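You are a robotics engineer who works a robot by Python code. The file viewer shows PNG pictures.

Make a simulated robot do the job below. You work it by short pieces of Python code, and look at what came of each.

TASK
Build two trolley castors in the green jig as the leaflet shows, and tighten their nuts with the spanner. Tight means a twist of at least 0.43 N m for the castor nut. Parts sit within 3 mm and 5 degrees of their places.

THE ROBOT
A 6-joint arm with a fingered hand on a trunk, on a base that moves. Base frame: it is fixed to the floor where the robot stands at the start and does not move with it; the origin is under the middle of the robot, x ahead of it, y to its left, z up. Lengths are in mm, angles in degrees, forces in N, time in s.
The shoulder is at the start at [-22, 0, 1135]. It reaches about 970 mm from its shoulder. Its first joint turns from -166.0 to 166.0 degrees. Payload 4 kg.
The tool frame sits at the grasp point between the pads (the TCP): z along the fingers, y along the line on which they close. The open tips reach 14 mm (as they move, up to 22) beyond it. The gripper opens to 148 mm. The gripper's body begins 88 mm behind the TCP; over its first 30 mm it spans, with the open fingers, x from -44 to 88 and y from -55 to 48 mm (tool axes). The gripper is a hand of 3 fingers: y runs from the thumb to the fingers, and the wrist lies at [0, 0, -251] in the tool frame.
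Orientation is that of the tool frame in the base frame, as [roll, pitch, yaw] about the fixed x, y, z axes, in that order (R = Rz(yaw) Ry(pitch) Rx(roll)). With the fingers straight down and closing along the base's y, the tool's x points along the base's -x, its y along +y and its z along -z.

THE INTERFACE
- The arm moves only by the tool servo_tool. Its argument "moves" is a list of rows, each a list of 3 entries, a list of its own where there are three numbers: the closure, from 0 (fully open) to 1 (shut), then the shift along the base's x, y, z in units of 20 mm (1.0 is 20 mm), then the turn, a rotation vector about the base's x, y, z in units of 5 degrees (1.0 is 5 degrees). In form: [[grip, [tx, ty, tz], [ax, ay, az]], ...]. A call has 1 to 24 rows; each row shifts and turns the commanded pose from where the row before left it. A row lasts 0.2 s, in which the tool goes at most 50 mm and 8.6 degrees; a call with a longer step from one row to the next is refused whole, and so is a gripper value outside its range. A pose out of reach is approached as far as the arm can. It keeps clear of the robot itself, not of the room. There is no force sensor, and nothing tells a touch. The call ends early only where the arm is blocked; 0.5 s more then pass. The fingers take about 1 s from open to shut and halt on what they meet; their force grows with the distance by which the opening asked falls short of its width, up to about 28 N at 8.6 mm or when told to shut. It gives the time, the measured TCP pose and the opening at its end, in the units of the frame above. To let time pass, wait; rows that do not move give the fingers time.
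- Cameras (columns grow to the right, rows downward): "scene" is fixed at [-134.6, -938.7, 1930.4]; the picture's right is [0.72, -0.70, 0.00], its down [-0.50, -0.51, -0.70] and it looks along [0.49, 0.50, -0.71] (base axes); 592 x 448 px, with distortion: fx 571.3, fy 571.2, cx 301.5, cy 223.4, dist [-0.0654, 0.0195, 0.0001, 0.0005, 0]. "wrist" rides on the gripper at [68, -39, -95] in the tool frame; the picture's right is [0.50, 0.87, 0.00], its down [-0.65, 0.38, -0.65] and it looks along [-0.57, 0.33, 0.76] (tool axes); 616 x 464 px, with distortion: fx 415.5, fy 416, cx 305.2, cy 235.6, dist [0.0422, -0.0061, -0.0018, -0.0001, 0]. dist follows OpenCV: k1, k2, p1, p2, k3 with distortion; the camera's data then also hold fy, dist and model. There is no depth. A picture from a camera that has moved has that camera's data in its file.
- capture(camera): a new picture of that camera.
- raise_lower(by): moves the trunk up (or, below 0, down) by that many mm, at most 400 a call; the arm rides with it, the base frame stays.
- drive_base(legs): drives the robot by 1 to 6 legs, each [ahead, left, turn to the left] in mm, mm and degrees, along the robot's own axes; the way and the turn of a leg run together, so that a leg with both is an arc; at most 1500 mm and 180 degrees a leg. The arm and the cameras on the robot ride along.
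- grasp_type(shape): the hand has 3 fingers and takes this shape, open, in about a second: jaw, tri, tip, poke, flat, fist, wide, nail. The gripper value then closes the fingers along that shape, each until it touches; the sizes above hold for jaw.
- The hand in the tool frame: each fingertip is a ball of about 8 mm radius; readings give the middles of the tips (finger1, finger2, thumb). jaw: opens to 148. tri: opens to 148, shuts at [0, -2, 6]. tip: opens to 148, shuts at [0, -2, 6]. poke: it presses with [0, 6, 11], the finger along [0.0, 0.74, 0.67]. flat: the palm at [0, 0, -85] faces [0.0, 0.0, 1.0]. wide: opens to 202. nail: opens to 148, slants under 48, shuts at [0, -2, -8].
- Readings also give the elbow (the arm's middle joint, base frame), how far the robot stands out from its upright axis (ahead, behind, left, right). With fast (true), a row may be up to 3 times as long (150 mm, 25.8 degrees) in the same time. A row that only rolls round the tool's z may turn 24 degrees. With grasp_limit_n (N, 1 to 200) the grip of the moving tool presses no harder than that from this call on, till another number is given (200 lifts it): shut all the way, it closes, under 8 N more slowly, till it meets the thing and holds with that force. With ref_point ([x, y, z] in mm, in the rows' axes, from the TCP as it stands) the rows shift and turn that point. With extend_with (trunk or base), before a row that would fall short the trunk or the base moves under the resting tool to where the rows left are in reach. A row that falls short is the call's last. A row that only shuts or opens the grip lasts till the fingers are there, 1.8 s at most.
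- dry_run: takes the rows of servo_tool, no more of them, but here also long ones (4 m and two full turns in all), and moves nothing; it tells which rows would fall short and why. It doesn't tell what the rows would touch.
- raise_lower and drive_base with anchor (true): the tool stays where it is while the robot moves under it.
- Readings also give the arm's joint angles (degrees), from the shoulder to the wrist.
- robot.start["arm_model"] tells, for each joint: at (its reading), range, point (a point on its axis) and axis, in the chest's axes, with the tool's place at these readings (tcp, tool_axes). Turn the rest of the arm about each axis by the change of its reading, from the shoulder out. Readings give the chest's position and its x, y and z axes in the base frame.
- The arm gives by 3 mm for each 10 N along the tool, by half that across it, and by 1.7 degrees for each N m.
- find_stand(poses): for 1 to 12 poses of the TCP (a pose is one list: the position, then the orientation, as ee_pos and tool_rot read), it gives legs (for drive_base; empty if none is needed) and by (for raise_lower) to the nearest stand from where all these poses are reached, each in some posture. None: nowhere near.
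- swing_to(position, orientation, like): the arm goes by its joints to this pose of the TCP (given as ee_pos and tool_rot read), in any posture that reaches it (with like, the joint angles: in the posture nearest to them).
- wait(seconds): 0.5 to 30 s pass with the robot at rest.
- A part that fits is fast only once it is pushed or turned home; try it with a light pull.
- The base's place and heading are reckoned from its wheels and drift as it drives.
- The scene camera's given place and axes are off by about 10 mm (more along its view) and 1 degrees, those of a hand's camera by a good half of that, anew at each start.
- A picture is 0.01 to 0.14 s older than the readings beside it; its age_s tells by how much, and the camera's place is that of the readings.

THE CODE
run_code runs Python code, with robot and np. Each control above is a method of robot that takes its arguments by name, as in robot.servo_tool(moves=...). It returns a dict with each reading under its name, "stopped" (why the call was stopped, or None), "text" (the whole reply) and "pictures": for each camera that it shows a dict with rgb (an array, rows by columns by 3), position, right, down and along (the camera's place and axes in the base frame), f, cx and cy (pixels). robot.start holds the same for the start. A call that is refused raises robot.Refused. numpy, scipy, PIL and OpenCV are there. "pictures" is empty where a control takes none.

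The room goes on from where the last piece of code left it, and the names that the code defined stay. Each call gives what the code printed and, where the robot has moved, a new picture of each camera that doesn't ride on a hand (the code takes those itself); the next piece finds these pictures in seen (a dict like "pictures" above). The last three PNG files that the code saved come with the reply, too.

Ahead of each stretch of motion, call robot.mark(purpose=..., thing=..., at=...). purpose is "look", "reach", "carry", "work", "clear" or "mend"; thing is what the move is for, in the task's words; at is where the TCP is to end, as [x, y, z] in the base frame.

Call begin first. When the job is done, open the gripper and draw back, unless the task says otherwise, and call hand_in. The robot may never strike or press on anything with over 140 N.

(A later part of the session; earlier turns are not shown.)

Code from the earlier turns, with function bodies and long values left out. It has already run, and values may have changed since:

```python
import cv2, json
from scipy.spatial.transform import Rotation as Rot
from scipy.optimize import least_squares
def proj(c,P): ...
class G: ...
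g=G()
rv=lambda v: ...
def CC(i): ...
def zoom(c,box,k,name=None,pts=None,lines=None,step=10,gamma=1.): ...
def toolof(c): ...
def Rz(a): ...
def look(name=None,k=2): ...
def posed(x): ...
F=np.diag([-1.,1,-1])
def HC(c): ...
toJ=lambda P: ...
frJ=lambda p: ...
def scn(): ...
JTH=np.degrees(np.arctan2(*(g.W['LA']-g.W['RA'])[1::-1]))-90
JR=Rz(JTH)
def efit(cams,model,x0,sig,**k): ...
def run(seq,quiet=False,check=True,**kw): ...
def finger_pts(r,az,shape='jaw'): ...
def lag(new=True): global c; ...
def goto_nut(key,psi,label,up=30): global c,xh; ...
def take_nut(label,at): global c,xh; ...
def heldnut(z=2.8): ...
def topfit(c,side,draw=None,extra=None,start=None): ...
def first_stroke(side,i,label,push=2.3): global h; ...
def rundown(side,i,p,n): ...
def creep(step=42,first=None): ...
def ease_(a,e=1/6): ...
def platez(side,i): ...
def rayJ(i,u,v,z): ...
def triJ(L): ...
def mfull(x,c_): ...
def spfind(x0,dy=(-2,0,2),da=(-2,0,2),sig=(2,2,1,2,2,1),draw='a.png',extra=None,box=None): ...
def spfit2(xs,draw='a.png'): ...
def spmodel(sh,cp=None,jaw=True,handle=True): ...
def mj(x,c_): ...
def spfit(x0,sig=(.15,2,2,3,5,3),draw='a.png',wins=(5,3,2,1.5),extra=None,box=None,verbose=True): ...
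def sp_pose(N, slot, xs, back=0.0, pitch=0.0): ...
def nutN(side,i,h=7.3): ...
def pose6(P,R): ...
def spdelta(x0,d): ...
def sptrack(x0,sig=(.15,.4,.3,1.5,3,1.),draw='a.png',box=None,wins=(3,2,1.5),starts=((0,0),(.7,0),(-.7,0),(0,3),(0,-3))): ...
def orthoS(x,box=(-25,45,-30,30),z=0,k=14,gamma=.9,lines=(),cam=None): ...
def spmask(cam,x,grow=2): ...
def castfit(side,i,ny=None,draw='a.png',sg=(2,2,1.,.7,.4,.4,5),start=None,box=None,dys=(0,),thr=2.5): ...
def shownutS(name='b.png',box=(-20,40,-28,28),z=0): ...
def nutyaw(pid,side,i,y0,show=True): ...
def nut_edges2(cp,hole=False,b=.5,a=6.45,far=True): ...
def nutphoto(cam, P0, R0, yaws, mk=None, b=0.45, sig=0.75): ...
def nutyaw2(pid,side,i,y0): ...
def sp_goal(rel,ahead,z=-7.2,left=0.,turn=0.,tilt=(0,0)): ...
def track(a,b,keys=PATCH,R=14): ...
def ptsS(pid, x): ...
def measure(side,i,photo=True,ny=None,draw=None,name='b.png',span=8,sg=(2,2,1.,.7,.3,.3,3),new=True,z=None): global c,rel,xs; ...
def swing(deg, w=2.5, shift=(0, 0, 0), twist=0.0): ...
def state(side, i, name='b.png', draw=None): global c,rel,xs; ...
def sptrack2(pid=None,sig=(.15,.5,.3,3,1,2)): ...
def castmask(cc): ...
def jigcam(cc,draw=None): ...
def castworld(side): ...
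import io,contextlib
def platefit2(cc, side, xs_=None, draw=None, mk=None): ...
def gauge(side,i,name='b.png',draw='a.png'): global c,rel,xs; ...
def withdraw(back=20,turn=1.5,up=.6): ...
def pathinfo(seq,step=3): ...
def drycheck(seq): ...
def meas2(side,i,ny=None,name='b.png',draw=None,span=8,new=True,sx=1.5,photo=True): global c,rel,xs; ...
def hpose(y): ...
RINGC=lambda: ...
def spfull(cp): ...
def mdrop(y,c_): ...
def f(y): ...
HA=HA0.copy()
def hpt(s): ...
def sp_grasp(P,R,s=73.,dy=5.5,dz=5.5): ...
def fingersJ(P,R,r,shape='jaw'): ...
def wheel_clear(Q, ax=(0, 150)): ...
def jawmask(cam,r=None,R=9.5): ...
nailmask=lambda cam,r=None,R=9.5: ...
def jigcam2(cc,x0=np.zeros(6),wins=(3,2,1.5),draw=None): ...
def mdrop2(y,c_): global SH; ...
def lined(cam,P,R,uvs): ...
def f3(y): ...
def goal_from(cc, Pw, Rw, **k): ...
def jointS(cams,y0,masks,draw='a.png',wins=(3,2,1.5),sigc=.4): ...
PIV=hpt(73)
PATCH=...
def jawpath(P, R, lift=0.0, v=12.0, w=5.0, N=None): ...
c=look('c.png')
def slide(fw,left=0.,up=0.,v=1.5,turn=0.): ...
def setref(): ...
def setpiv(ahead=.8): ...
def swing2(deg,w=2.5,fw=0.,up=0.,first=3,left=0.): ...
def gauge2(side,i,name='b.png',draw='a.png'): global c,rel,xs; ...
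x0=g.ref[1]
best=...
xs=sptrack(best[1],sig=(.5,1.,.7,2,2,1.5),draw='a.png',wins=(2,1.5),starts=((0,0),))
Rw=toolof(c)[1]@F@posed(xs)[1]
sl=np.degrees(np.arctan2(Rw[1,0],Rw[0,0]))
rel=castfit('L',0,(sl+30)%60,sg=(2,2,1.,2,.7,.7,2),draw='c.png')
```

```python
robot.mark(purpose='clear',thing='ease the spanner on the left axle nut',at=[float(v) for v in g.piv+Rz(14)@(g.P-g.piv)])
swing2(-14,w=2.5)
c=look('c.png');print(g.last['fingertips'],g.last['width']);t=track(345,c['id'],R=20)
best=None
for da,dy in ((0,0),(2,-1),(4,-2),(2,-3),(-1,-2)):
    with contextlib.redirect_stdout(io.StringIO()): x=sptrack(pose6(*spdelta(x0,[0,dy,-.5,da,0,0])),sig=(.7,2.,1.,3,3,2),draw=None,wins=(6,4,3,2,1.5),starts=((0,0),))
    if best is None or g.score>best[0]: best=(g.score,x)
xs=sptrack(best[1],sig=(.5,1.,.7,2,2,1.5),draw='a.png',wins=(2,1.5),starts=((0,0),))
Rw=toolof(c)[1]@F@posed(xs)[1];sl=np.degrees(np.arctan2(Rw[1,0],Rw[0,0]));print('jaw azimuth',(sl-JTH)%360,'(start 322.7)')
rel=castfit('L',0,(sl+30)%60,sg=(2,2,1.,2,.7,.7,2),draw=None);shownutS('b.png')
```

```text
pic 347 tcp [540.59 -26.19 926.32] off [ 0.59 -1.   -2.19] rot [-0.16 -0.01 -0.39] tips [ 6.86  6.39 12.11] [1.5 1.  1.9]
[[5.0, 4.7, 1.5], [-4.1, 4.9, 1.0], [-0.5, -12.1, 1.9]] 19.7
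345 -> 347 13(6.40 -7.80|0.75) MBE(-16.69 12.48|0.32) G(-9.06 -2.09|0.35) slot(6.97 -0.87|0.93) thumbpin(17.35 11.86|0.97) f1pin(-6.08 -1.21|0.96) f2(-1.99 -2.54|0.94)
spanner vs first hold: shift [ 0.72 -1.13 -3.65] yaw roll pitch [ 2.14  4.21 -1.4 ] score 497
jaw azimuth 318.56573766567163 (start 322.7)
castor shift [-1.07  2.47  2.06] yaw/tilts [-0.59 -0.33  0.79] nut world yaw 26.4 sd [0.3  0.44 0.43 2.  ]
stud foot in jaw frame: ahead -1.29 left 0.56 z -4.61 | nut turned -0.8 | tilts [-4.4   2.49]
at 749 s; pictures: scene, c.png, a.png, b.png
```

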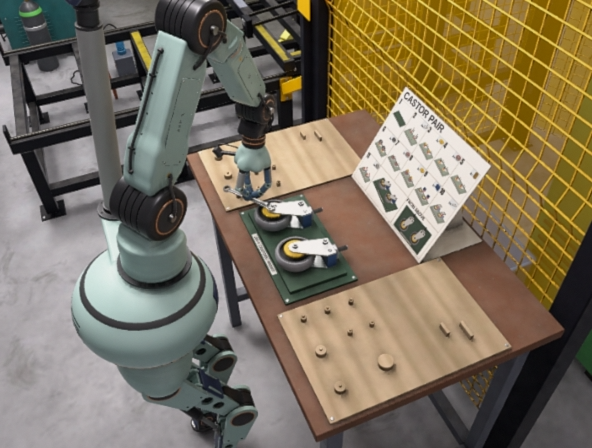

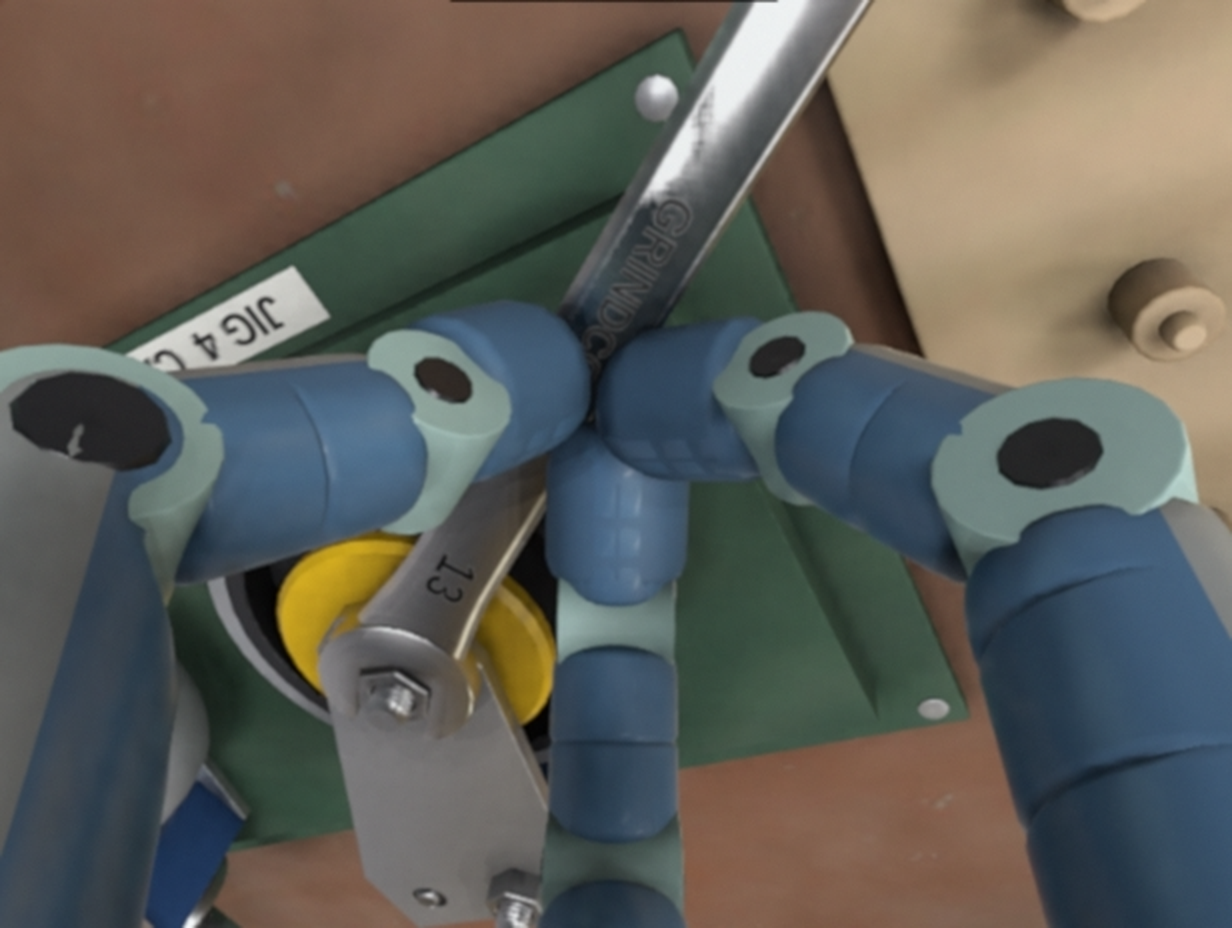

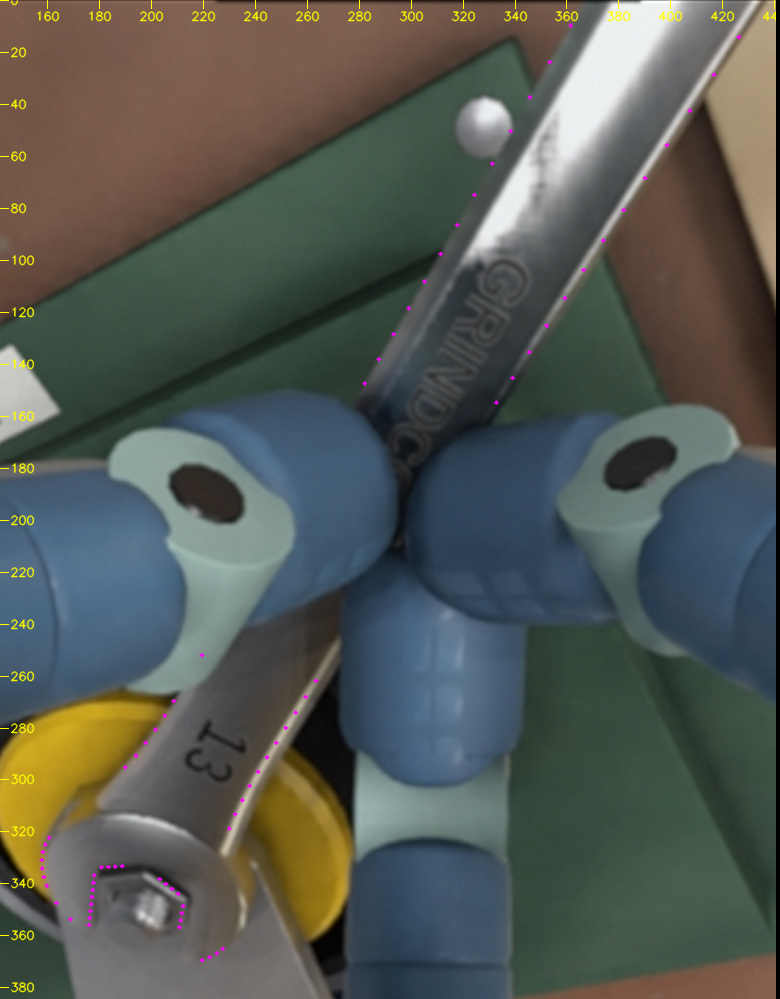

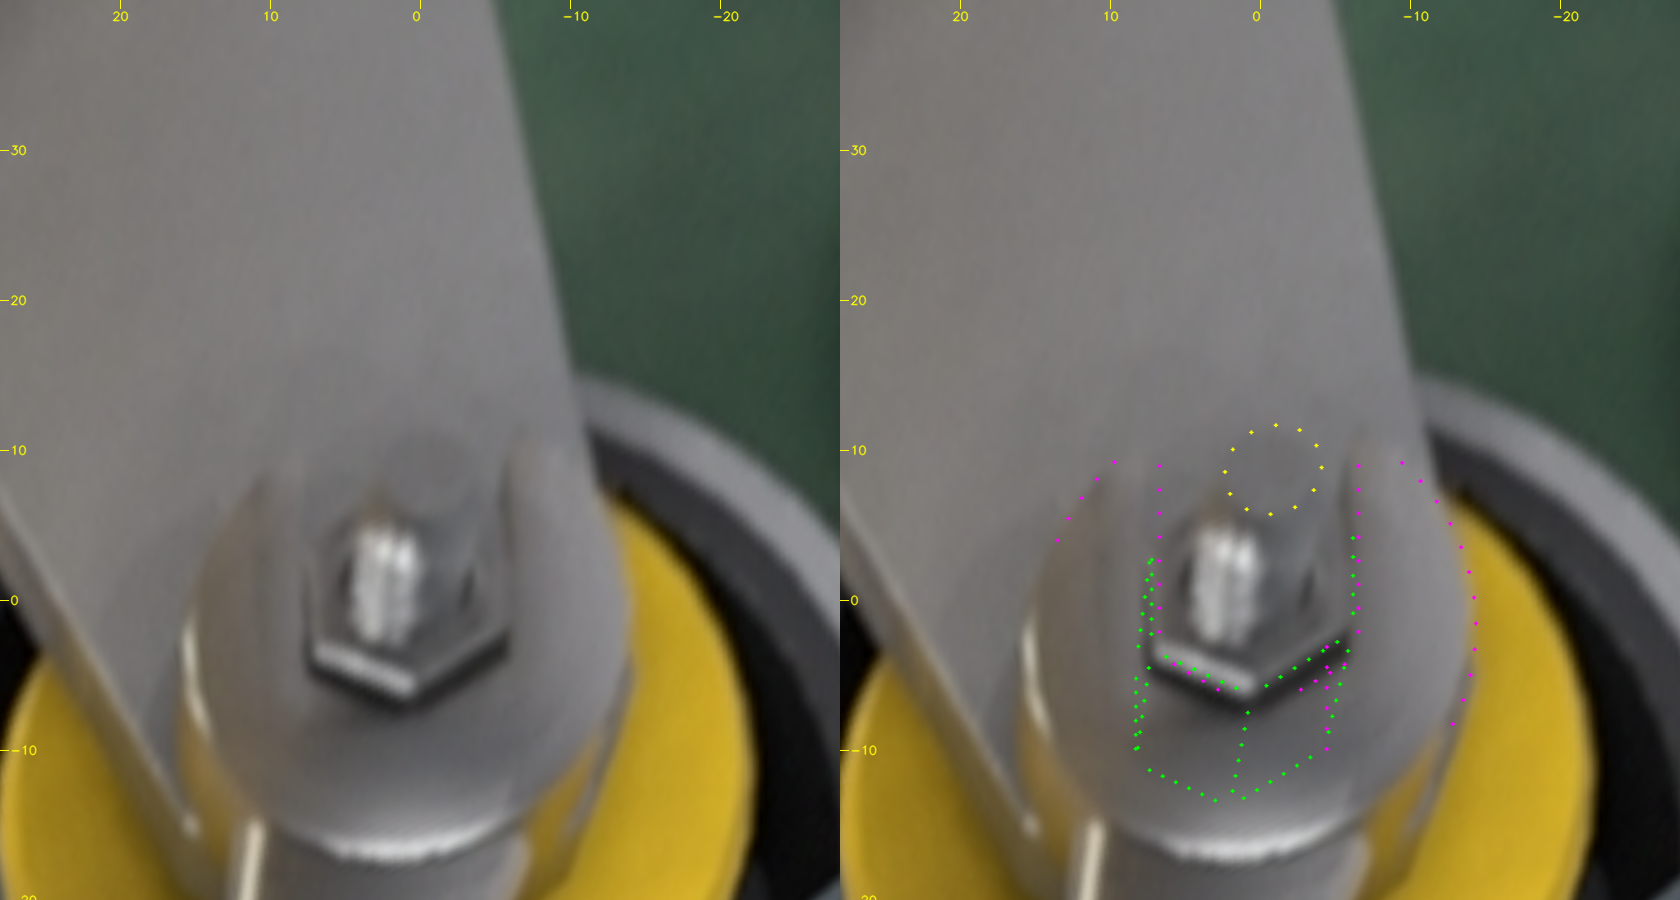

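```python
c=jigcam2(CC(347),wins=(5,3,2,1.5),draw='c.png');sc2=scn();sc2['id']='S_drop';mk4=nailmask(HC(c),None,10)
def tohp(P,R):
    Rj=JR.T@R@HA;e=Rot.from_matrix(Rj).as_euler('ZYX',degrees=True);return np.r_[toJ(P),e]
Pt,Rt=toolof(c);Ps,Rs=posed(xs);y0=tohp(Pt+Rt@F@Ps,Rt@F@Rs);print(y0)
# mask the hand in the scene picture
HP=np.vstack([Pt+finger_pts(r,az,'jaw')@(Rt@F).T for r,az in zip((7,7,12),(150,30,-90))]);ms=np.zeros((448,592),np.uint8)
for u in proj(sc2,HP): cv2.circle(ms,(int(round(u[0])),int(round(u[1]))),5,1,-1)
ms=ms>0
for dp in (0,-2,-4,-6):
    y=efit([c,sc2],mdrop,y0+[0,0,0,0,dp,0],[1.5,1.5,1.5,2,3,3],wins=(4,3,2,1.5),masks=[mk4,ms],draw='a%d.png'%-dp,verbose=False)
    P_,R_=hpose(y);Rh=Rt@F;print(dp,y,'score %.0f'%g.score,'handle in hand',Rh.T@(P_+R_@hpt(73)-Pt),'ring J',toJ(P_+R_@RINGC()))
zoom(sc2,(215,165,300,225),16,'b.png');
```

```text
efit n 64 med 0.14 in 0.77 x [-0.16  0.46  1.16  0.09  0.04 -0.1 ] sd [0.29 0.23 0.41 0.09 0.11 0.04]
[ -1.72 151.62  58.1  -57.4   -0.95   4.05]
0 [ -1.29 151.45  57.67 -57.39  -3.82   2.44] score 1078 handle in hand [ -0.17  -5.56 -10.28] ring J [-83.92 275.76  44.67]
-2 [ -1.31 151.47  57.69 -57.39  -3.84   2.43] score 1078 handle in hand [ -0.2   -5.56 -10.29] ring J [-83.93 275.78  44.63]
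-4 [ -1.33 151.49  57.72 -57.4   -3.87   2.42] score 1076 handle in hand [ -0.22  -5.56 -10.3 ] ring J [-83.93 275.8   44.57]
-6 [ -1.35 151.51  57.74 -57.4   -3.89   2.41] score 1076 handle in hand [ -0.25  -5.56 -10.31] ring J [-83.94 275.82  44.55]
at 749 s; pictures: a4.png, a6.png, b.png
```

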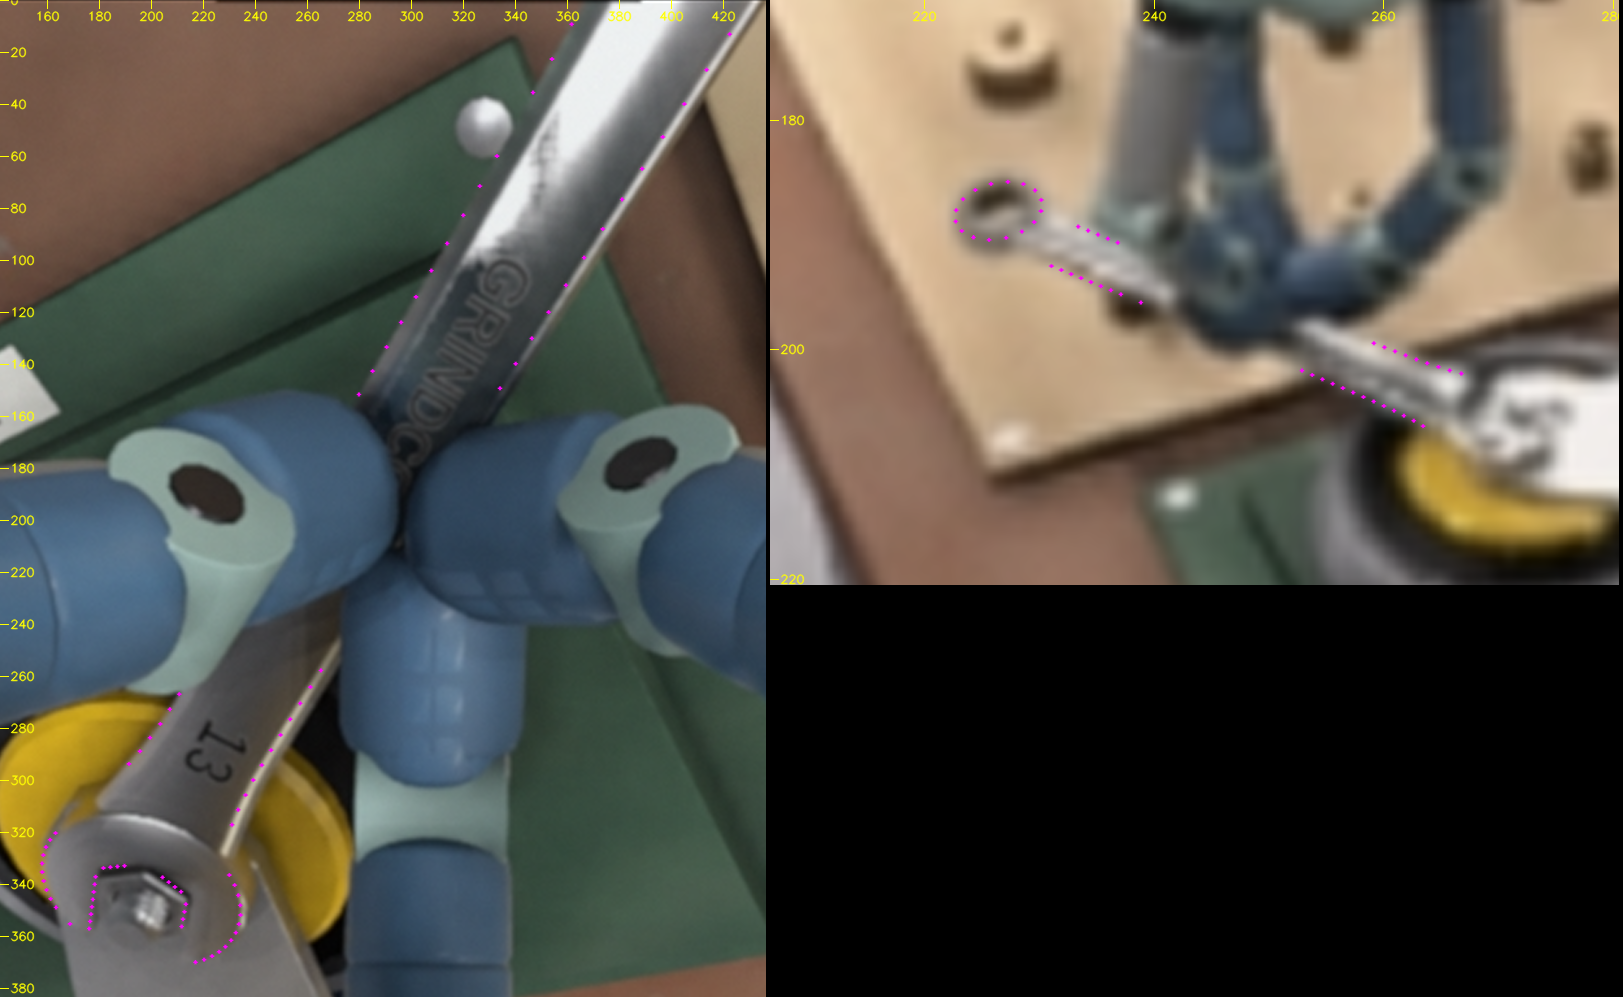

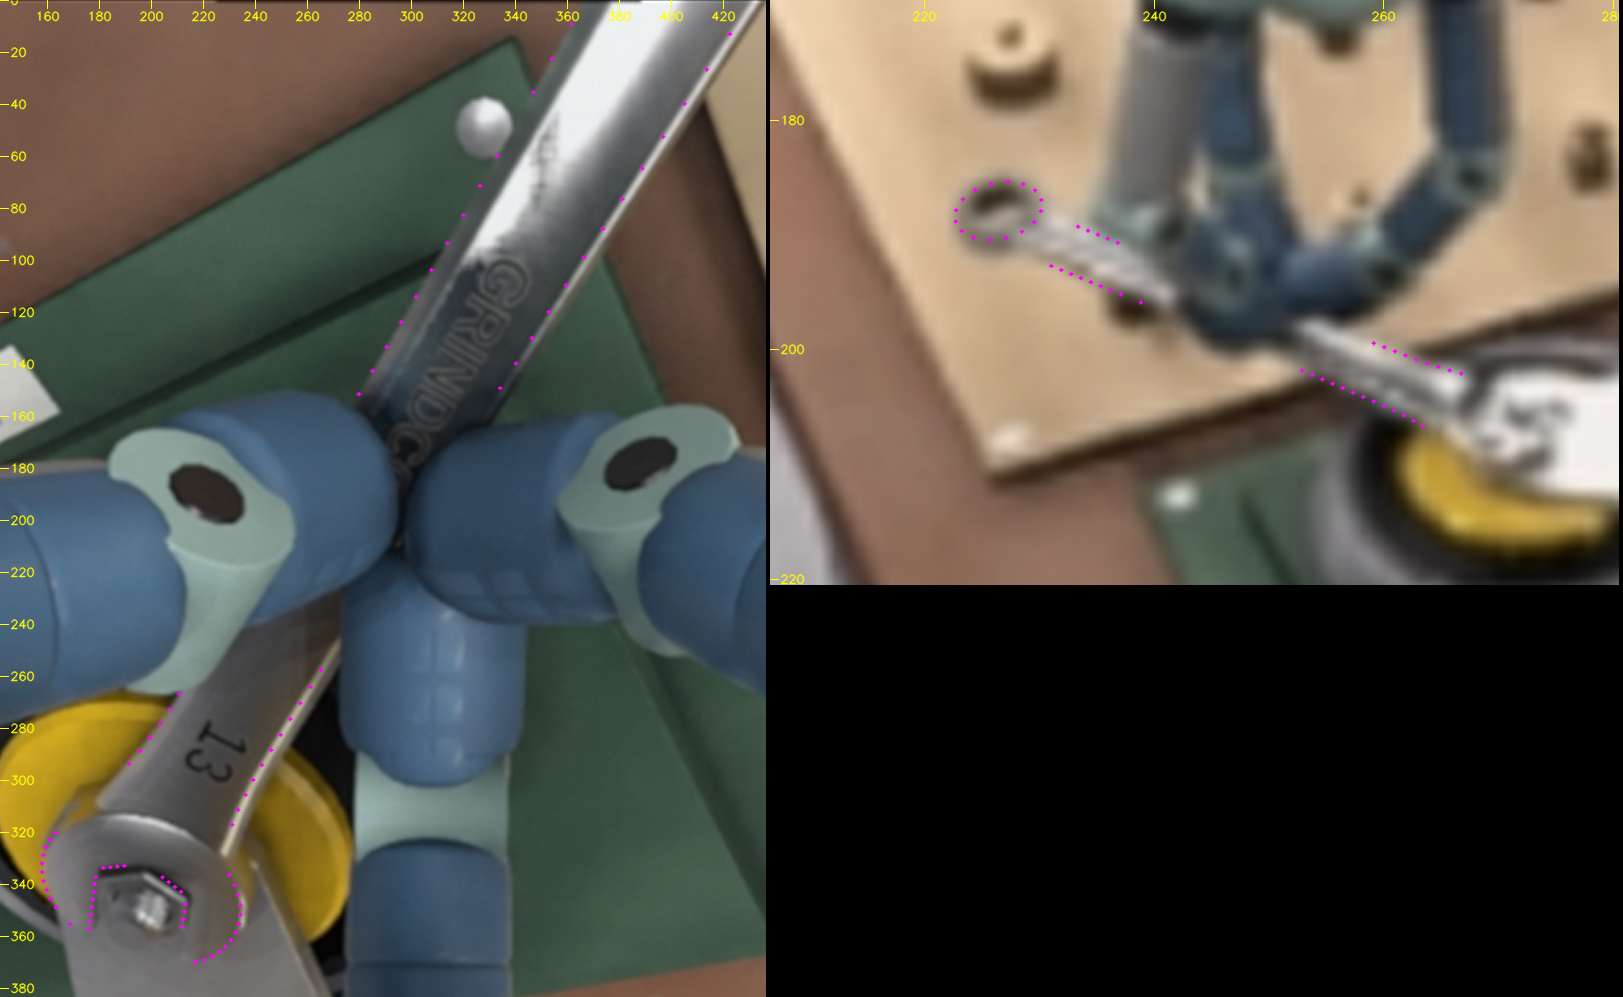

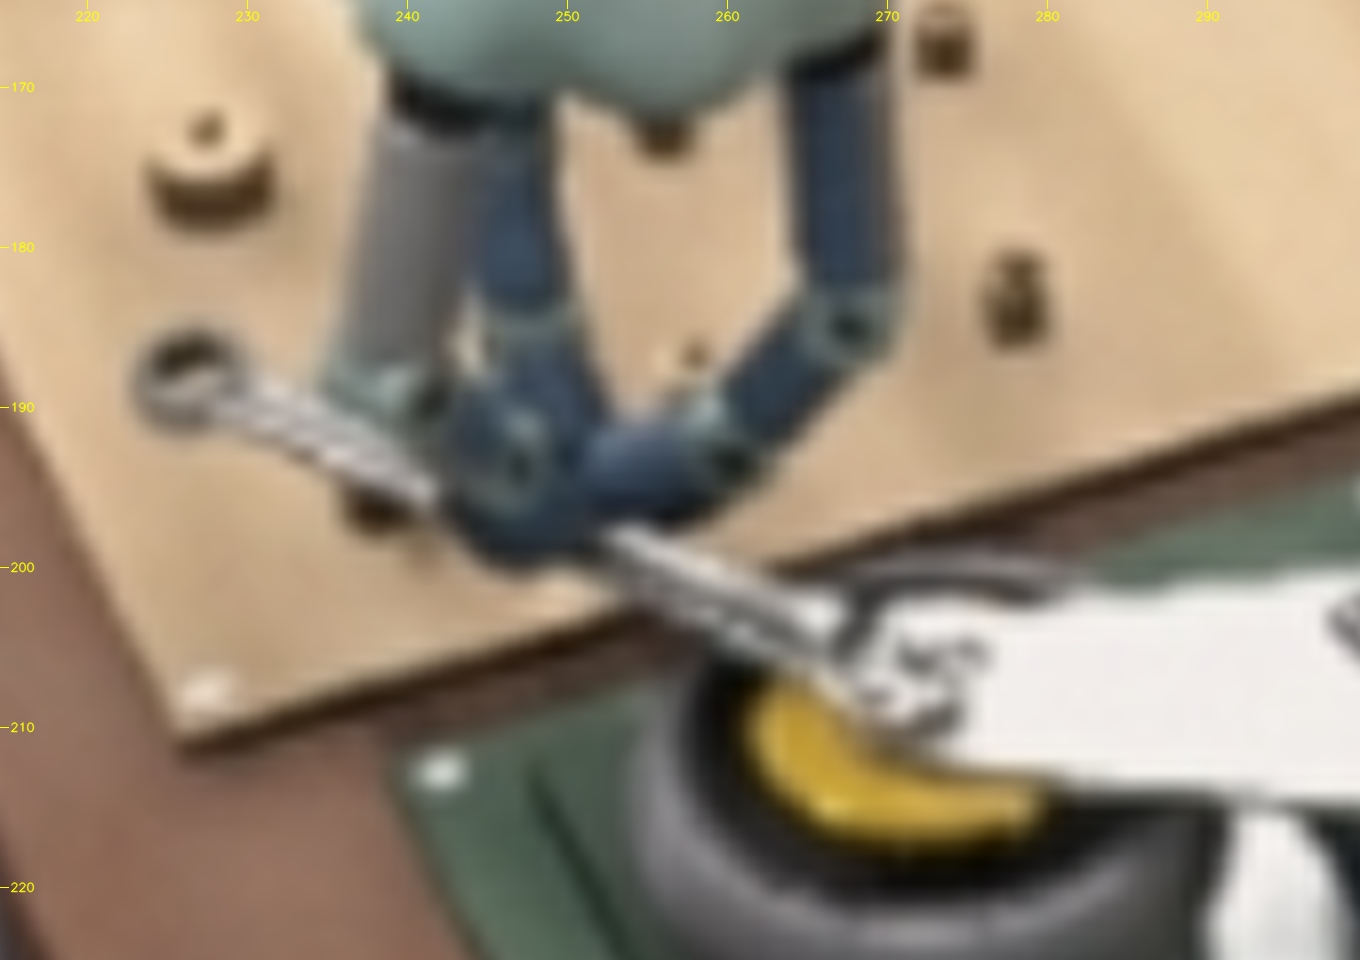

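```python
P_,R_=hpose(y);Pt,Rt=toolof(c);e=Pt-g.P
f_=R_[:,0]*[1,1,0];f_/=np.linalg.norm(f_);ax=np.cross([0,0,1],f_)
N0=frJ([0,150.5,51.]);piv1=N0-15.4*f_-e;piv2=frJ([0,150.5,41.])-43*f_-e
seq=[];P,R=g.P.copy(),g.R.copy()
for d,pv in [(1.,piv1),(1.5,piv1)]+[(1.8,piv1)]*7+[(1.6,piv2),(1.4,piv2),(1.,piv2)]:
    Q=rv(-d*ax);P=pv+Q@(P-pv);R=Q@R;seq.append((P,R,g.grip))
print(toJ(P+e),[round(wheel_clear(Q).min()-9,1) for Q in fingersJ(P+e,R,(7,7,12))])
robot.mark(purpose='mend',thing='lay the slipping spanner down to regrip it',at=[float(v) for v in P+e])
run(seq)
c=look('a.png');sc2=scn();sc2['id']='S_drop';zoom(sc2,(205,165,300,225),14,'b.png');print(g.last['fingertips'])
```

```text
[-37.   216.14  42.  ] [np.float64(20.7), np.float64(10.0), np.float64(16.6)]
t 752.3 pos [539.0, -26.5, 910.5] psi -81.9 err [-0.9  -1.51 -1.31] [ 0.08 -0.26 -0.12] w 16.6 stop None q [-46.0, 20.5, 0.0, 133.9, -37.0, 37.4, 49.9]
pic 348 tcp [541.16 -26.23 910.26] off [ 1.25 -1.24 -1.55] rot [ 0.11 -0.2  -0.23] tips [ 7.57  7.57 11.21] [2.1 1.5 3.8]
[[6.3, 4.2, 2.1], [-6.6, 3.7, 1.5], [-0.5, -11.2, 3.8]]
at 752 s; pictures: scene, a.png, b.png
```

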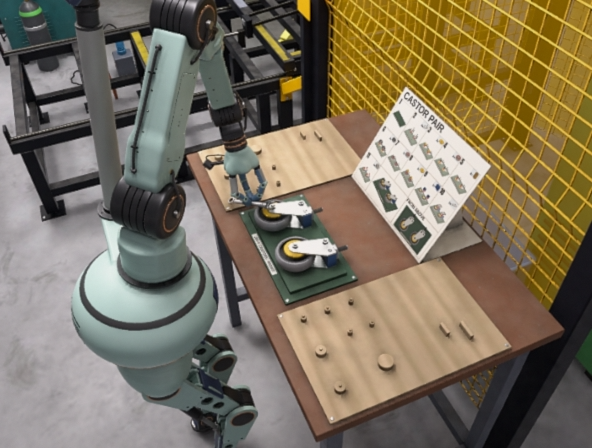

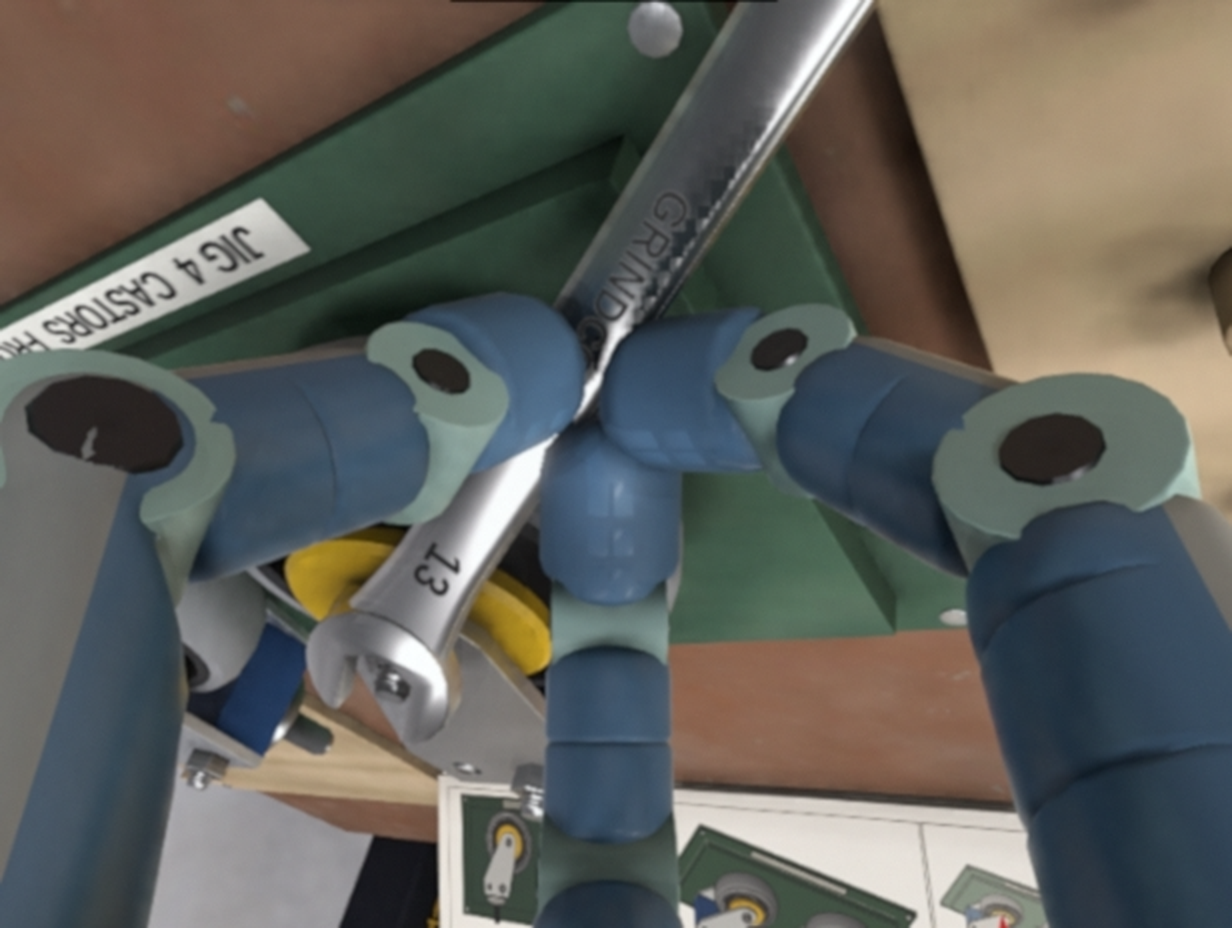

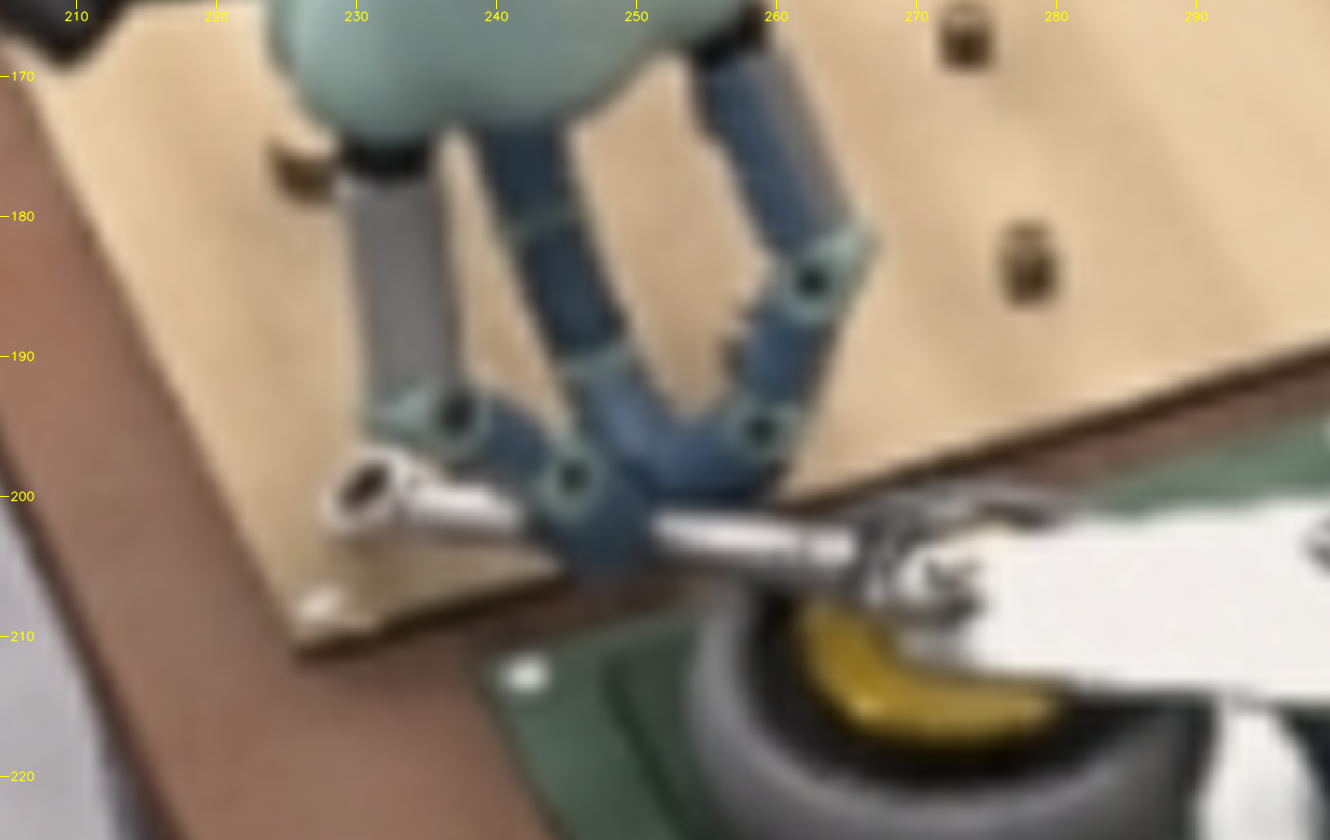

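```python
Ph,Rh_=(Rt@F).T@(P_-Pt),(Rt@F).T@R_;xs=pose6(Ph,Rh_)
c=jigcam2(CC(348),wins=(5,3,2,1.5),draw='c.png');mk4=nailmask(HC(c),None,10)
Pt,Rt=toolof(c);y0=tohp(Pt+Rt@F@Ph,Rt@F@Rh_);print(y0)
def scenemask(sc,Pt,Rt,r,R=5):
    HP=np.vstack([Pt+finger_pts(ri,az,'jaw')@(Rt@F).T for ri,az in zip(r,(150,30,-90))]);ms=np.zeros((448,592),np.uint8)
    for u in proj(sc,HP): cv2.circle(ms,(int(round(u[0])),int(round(u[1]))),R,1,-1)
    return ms>0
ms=scenemask(sc2,Pt,Rt,(7,7,12));best=None
for d in ([0,0,0,0,0,0],[0,0,0,0,-1.5,0],[0,0,0,0,0,-6],[0,0,0,0,0,6],[-1,1,1,0,0,0],[-2,0,1,1,-1,0]):
    y=efit([c,sc2],mdrop,y0+d,[2,2,2,2,3,6],wins=(6,4,3,2,1.5),masks=[mk4,ms],verbose=False)
    P_,R_=hpose(y);Rh=Rt@F;print(y,'score %.0f'%g.score,'handle in hand',Rh.T@(P_+R_@hpt(73)-Pt),'ring J',toJ(P_+R_@RINGC()))
    if best is None or g.score>best[0]: best=(g.score,y)
y=efit([c,sc2],mdrop,best[1],[2,2,2,2,3,6],wins=(2,1.5),masks=[mk4,ms],draw='a.png')
```

```text
efit n 87 med 0.14 in 0.86 x [ 0.03  1.37 -0.04  0.06  0.16  0.03] sd [0.2  0.26 0.37 0.15 0.07 0.05]
[ -3.22 155.03  62.89 -58.37 -22.04   7.92]
[ -4.24 155.58  62.4  -59.03 -23.72   0.88] score 936 handle in hand [ -1.15  -5.57 -12.31] ring J [-76.48 270.76  -0.56]
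[ -4.26 155.61  62.41 -59.04 -23.73   0.91] score 936 handle in hand [ -1.17  -5.57 -12.31] ring J [-76.48 270.78  -0.59]
[ -3.98 155.26  62.21 -59.05 -22.48  -1.26] score 965 handle in hand [ -1.02  -5.73 -10.93] ring J [-76.98 271.59   2.3 ]
[ -4.19 155.49  62.27 -58.92 -21.85  -1.92] score 991 handle in hand [-1.36 -6.09 -9.96] ring J [-77.84 272.19   3.91]
[ -4.27 155.59  62.31 -58.93 -21.87  -1.91] score 993 handle in hand [-1.46 -6.11 -9.92] ring J [-77.9  272.28   3.89]
[ -4.05 151.93  62.63 -57.87 -21.83  14.85] score 961 handle in hand [  1.82  -7.92 -11.49] ring J [-78.91 267.56   3.67]
efit n 96 med 0.46 in 0.64 x [ -4.11 155.39  62.23 -58.92 -21.84  -2.12] sd [0.33 0.39 0.15 0.06 0.23 0.59]
at 752 s; pictures: c.png, a.png
```

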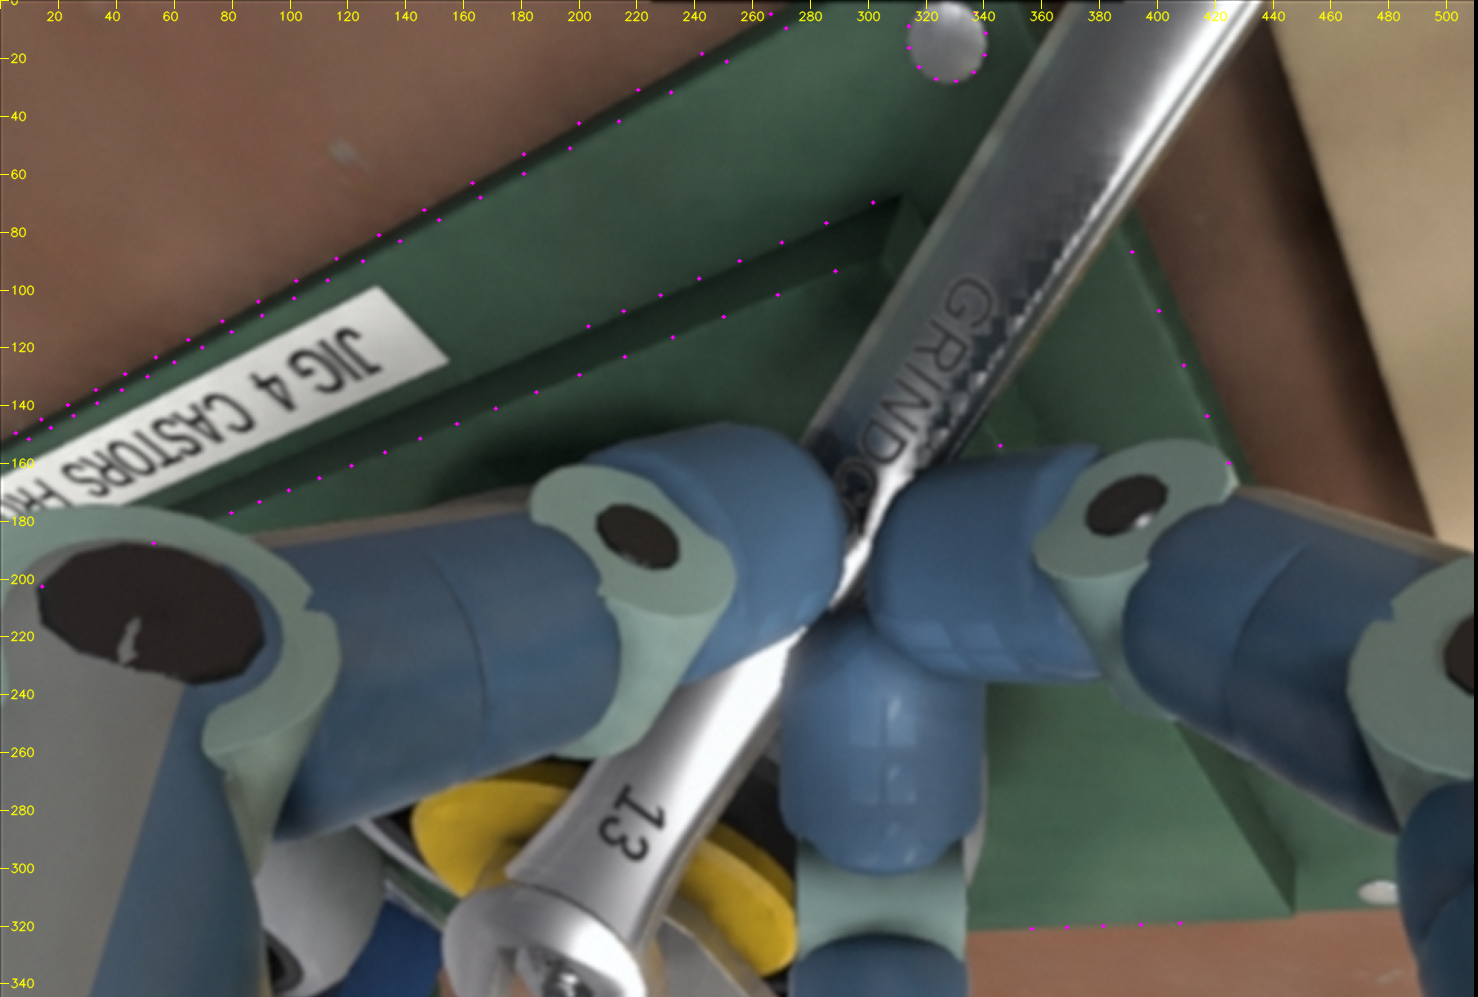

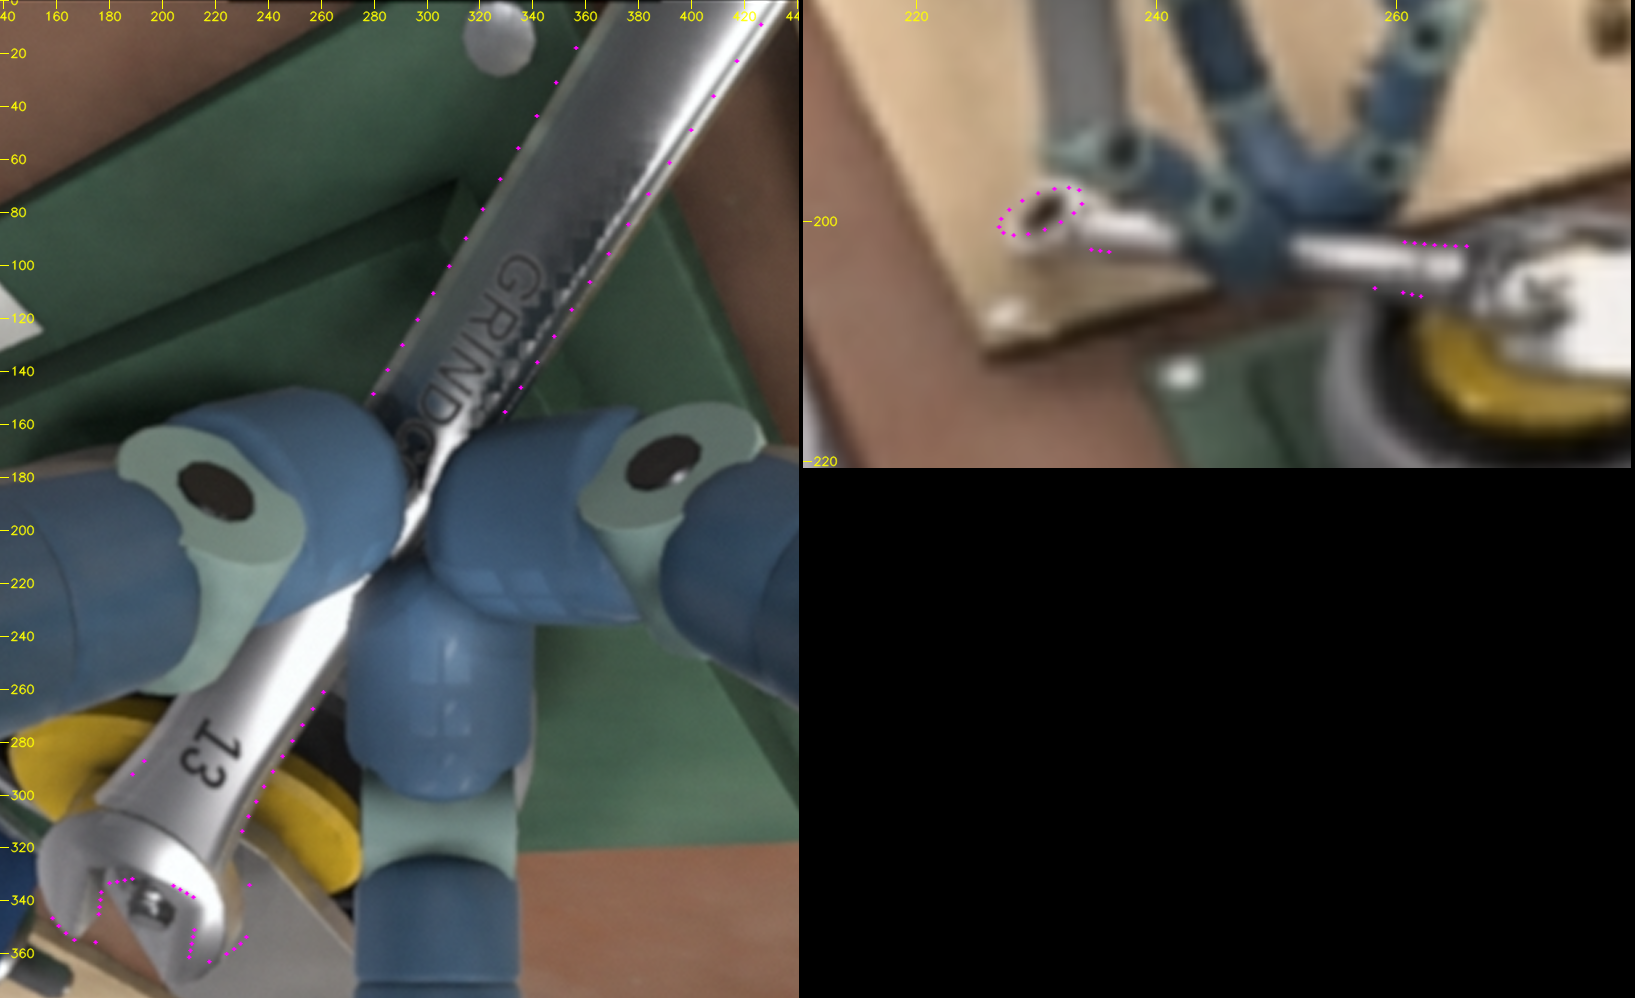

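```python
res=[]
for r0 in (15,22,30,38):
  for dd in ((0,0,0),(-1.5,-1.5,0),(-2.5,-2.5,0),(-2.5,-1,1),(-1,-2.5,-1)):
    y=efit([c,sc2],mdrop,np.r_[np.array([-4.1,154.5,62.])+dd,-58.5,-22.5,r0],[2,2,2,2,3,5],wins=(4,3,2,1.5),masks=[mk4,ms],verbose=False);res.append((g.score,y))
res.sort(key=lambda t:-t[0])
for s_,y in res[:5]:
    P_,R_=hpose(y);print(y,'score %.0f'%s_,'handle in hand',Rh.T@(P_+R_@hpt(73)-Pt),'ring J',toJ(P_+R_@RINGC()))
y=efit([c,sc2],mdrop,res[0][1],[2,2,2,2,3,6],wins=(2,1.5),masks=[mk4,ms],draw='a.png');zoom(c,(140,285,250,385),9,'b.png');
```

```text
[ -6.34 153.27  62.86 -59.16 -22.74  18.77] score 979 handle in hand [ -0.23  -7.42 -11.76] ring J [-77.84 269.82   1.6 ]
[ -6.25 153.26  62.89 -59.23 -22.72  18.78] score 971 handle in hand [ -0.17  -7.28 -11.71] ring J [-77.62 269.91   1.68]
[ -4.61 152.44  62.85 -57.43 -21.64  14.44] score 952 handle in hand [  1.21  -8.76 -10.88] ring J [-80.47 267.64   4.35]
[ -4.24 152.14  62.74 -57.58 -21.79  14.65] score 951 handle in hand [  1.6   -8.36 -11.28] ring J [-79.72 267.42   3.88]
[ -6.63 153.55  62.99 -58.38 -22.85  18.71] score 942 handle in hand [ -0.51  -8.45 -11.75] ring J [-79.65 269.02   1.48]
efit n 90 med 0.34 in 0.69 x [ -5.97 152.68  62.6  -59.17 -22.43  17.82] sd [0.31 0.38 0.16 0.06 0.24 0.63]
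at 752 s; pictures: a.png, b.png
```

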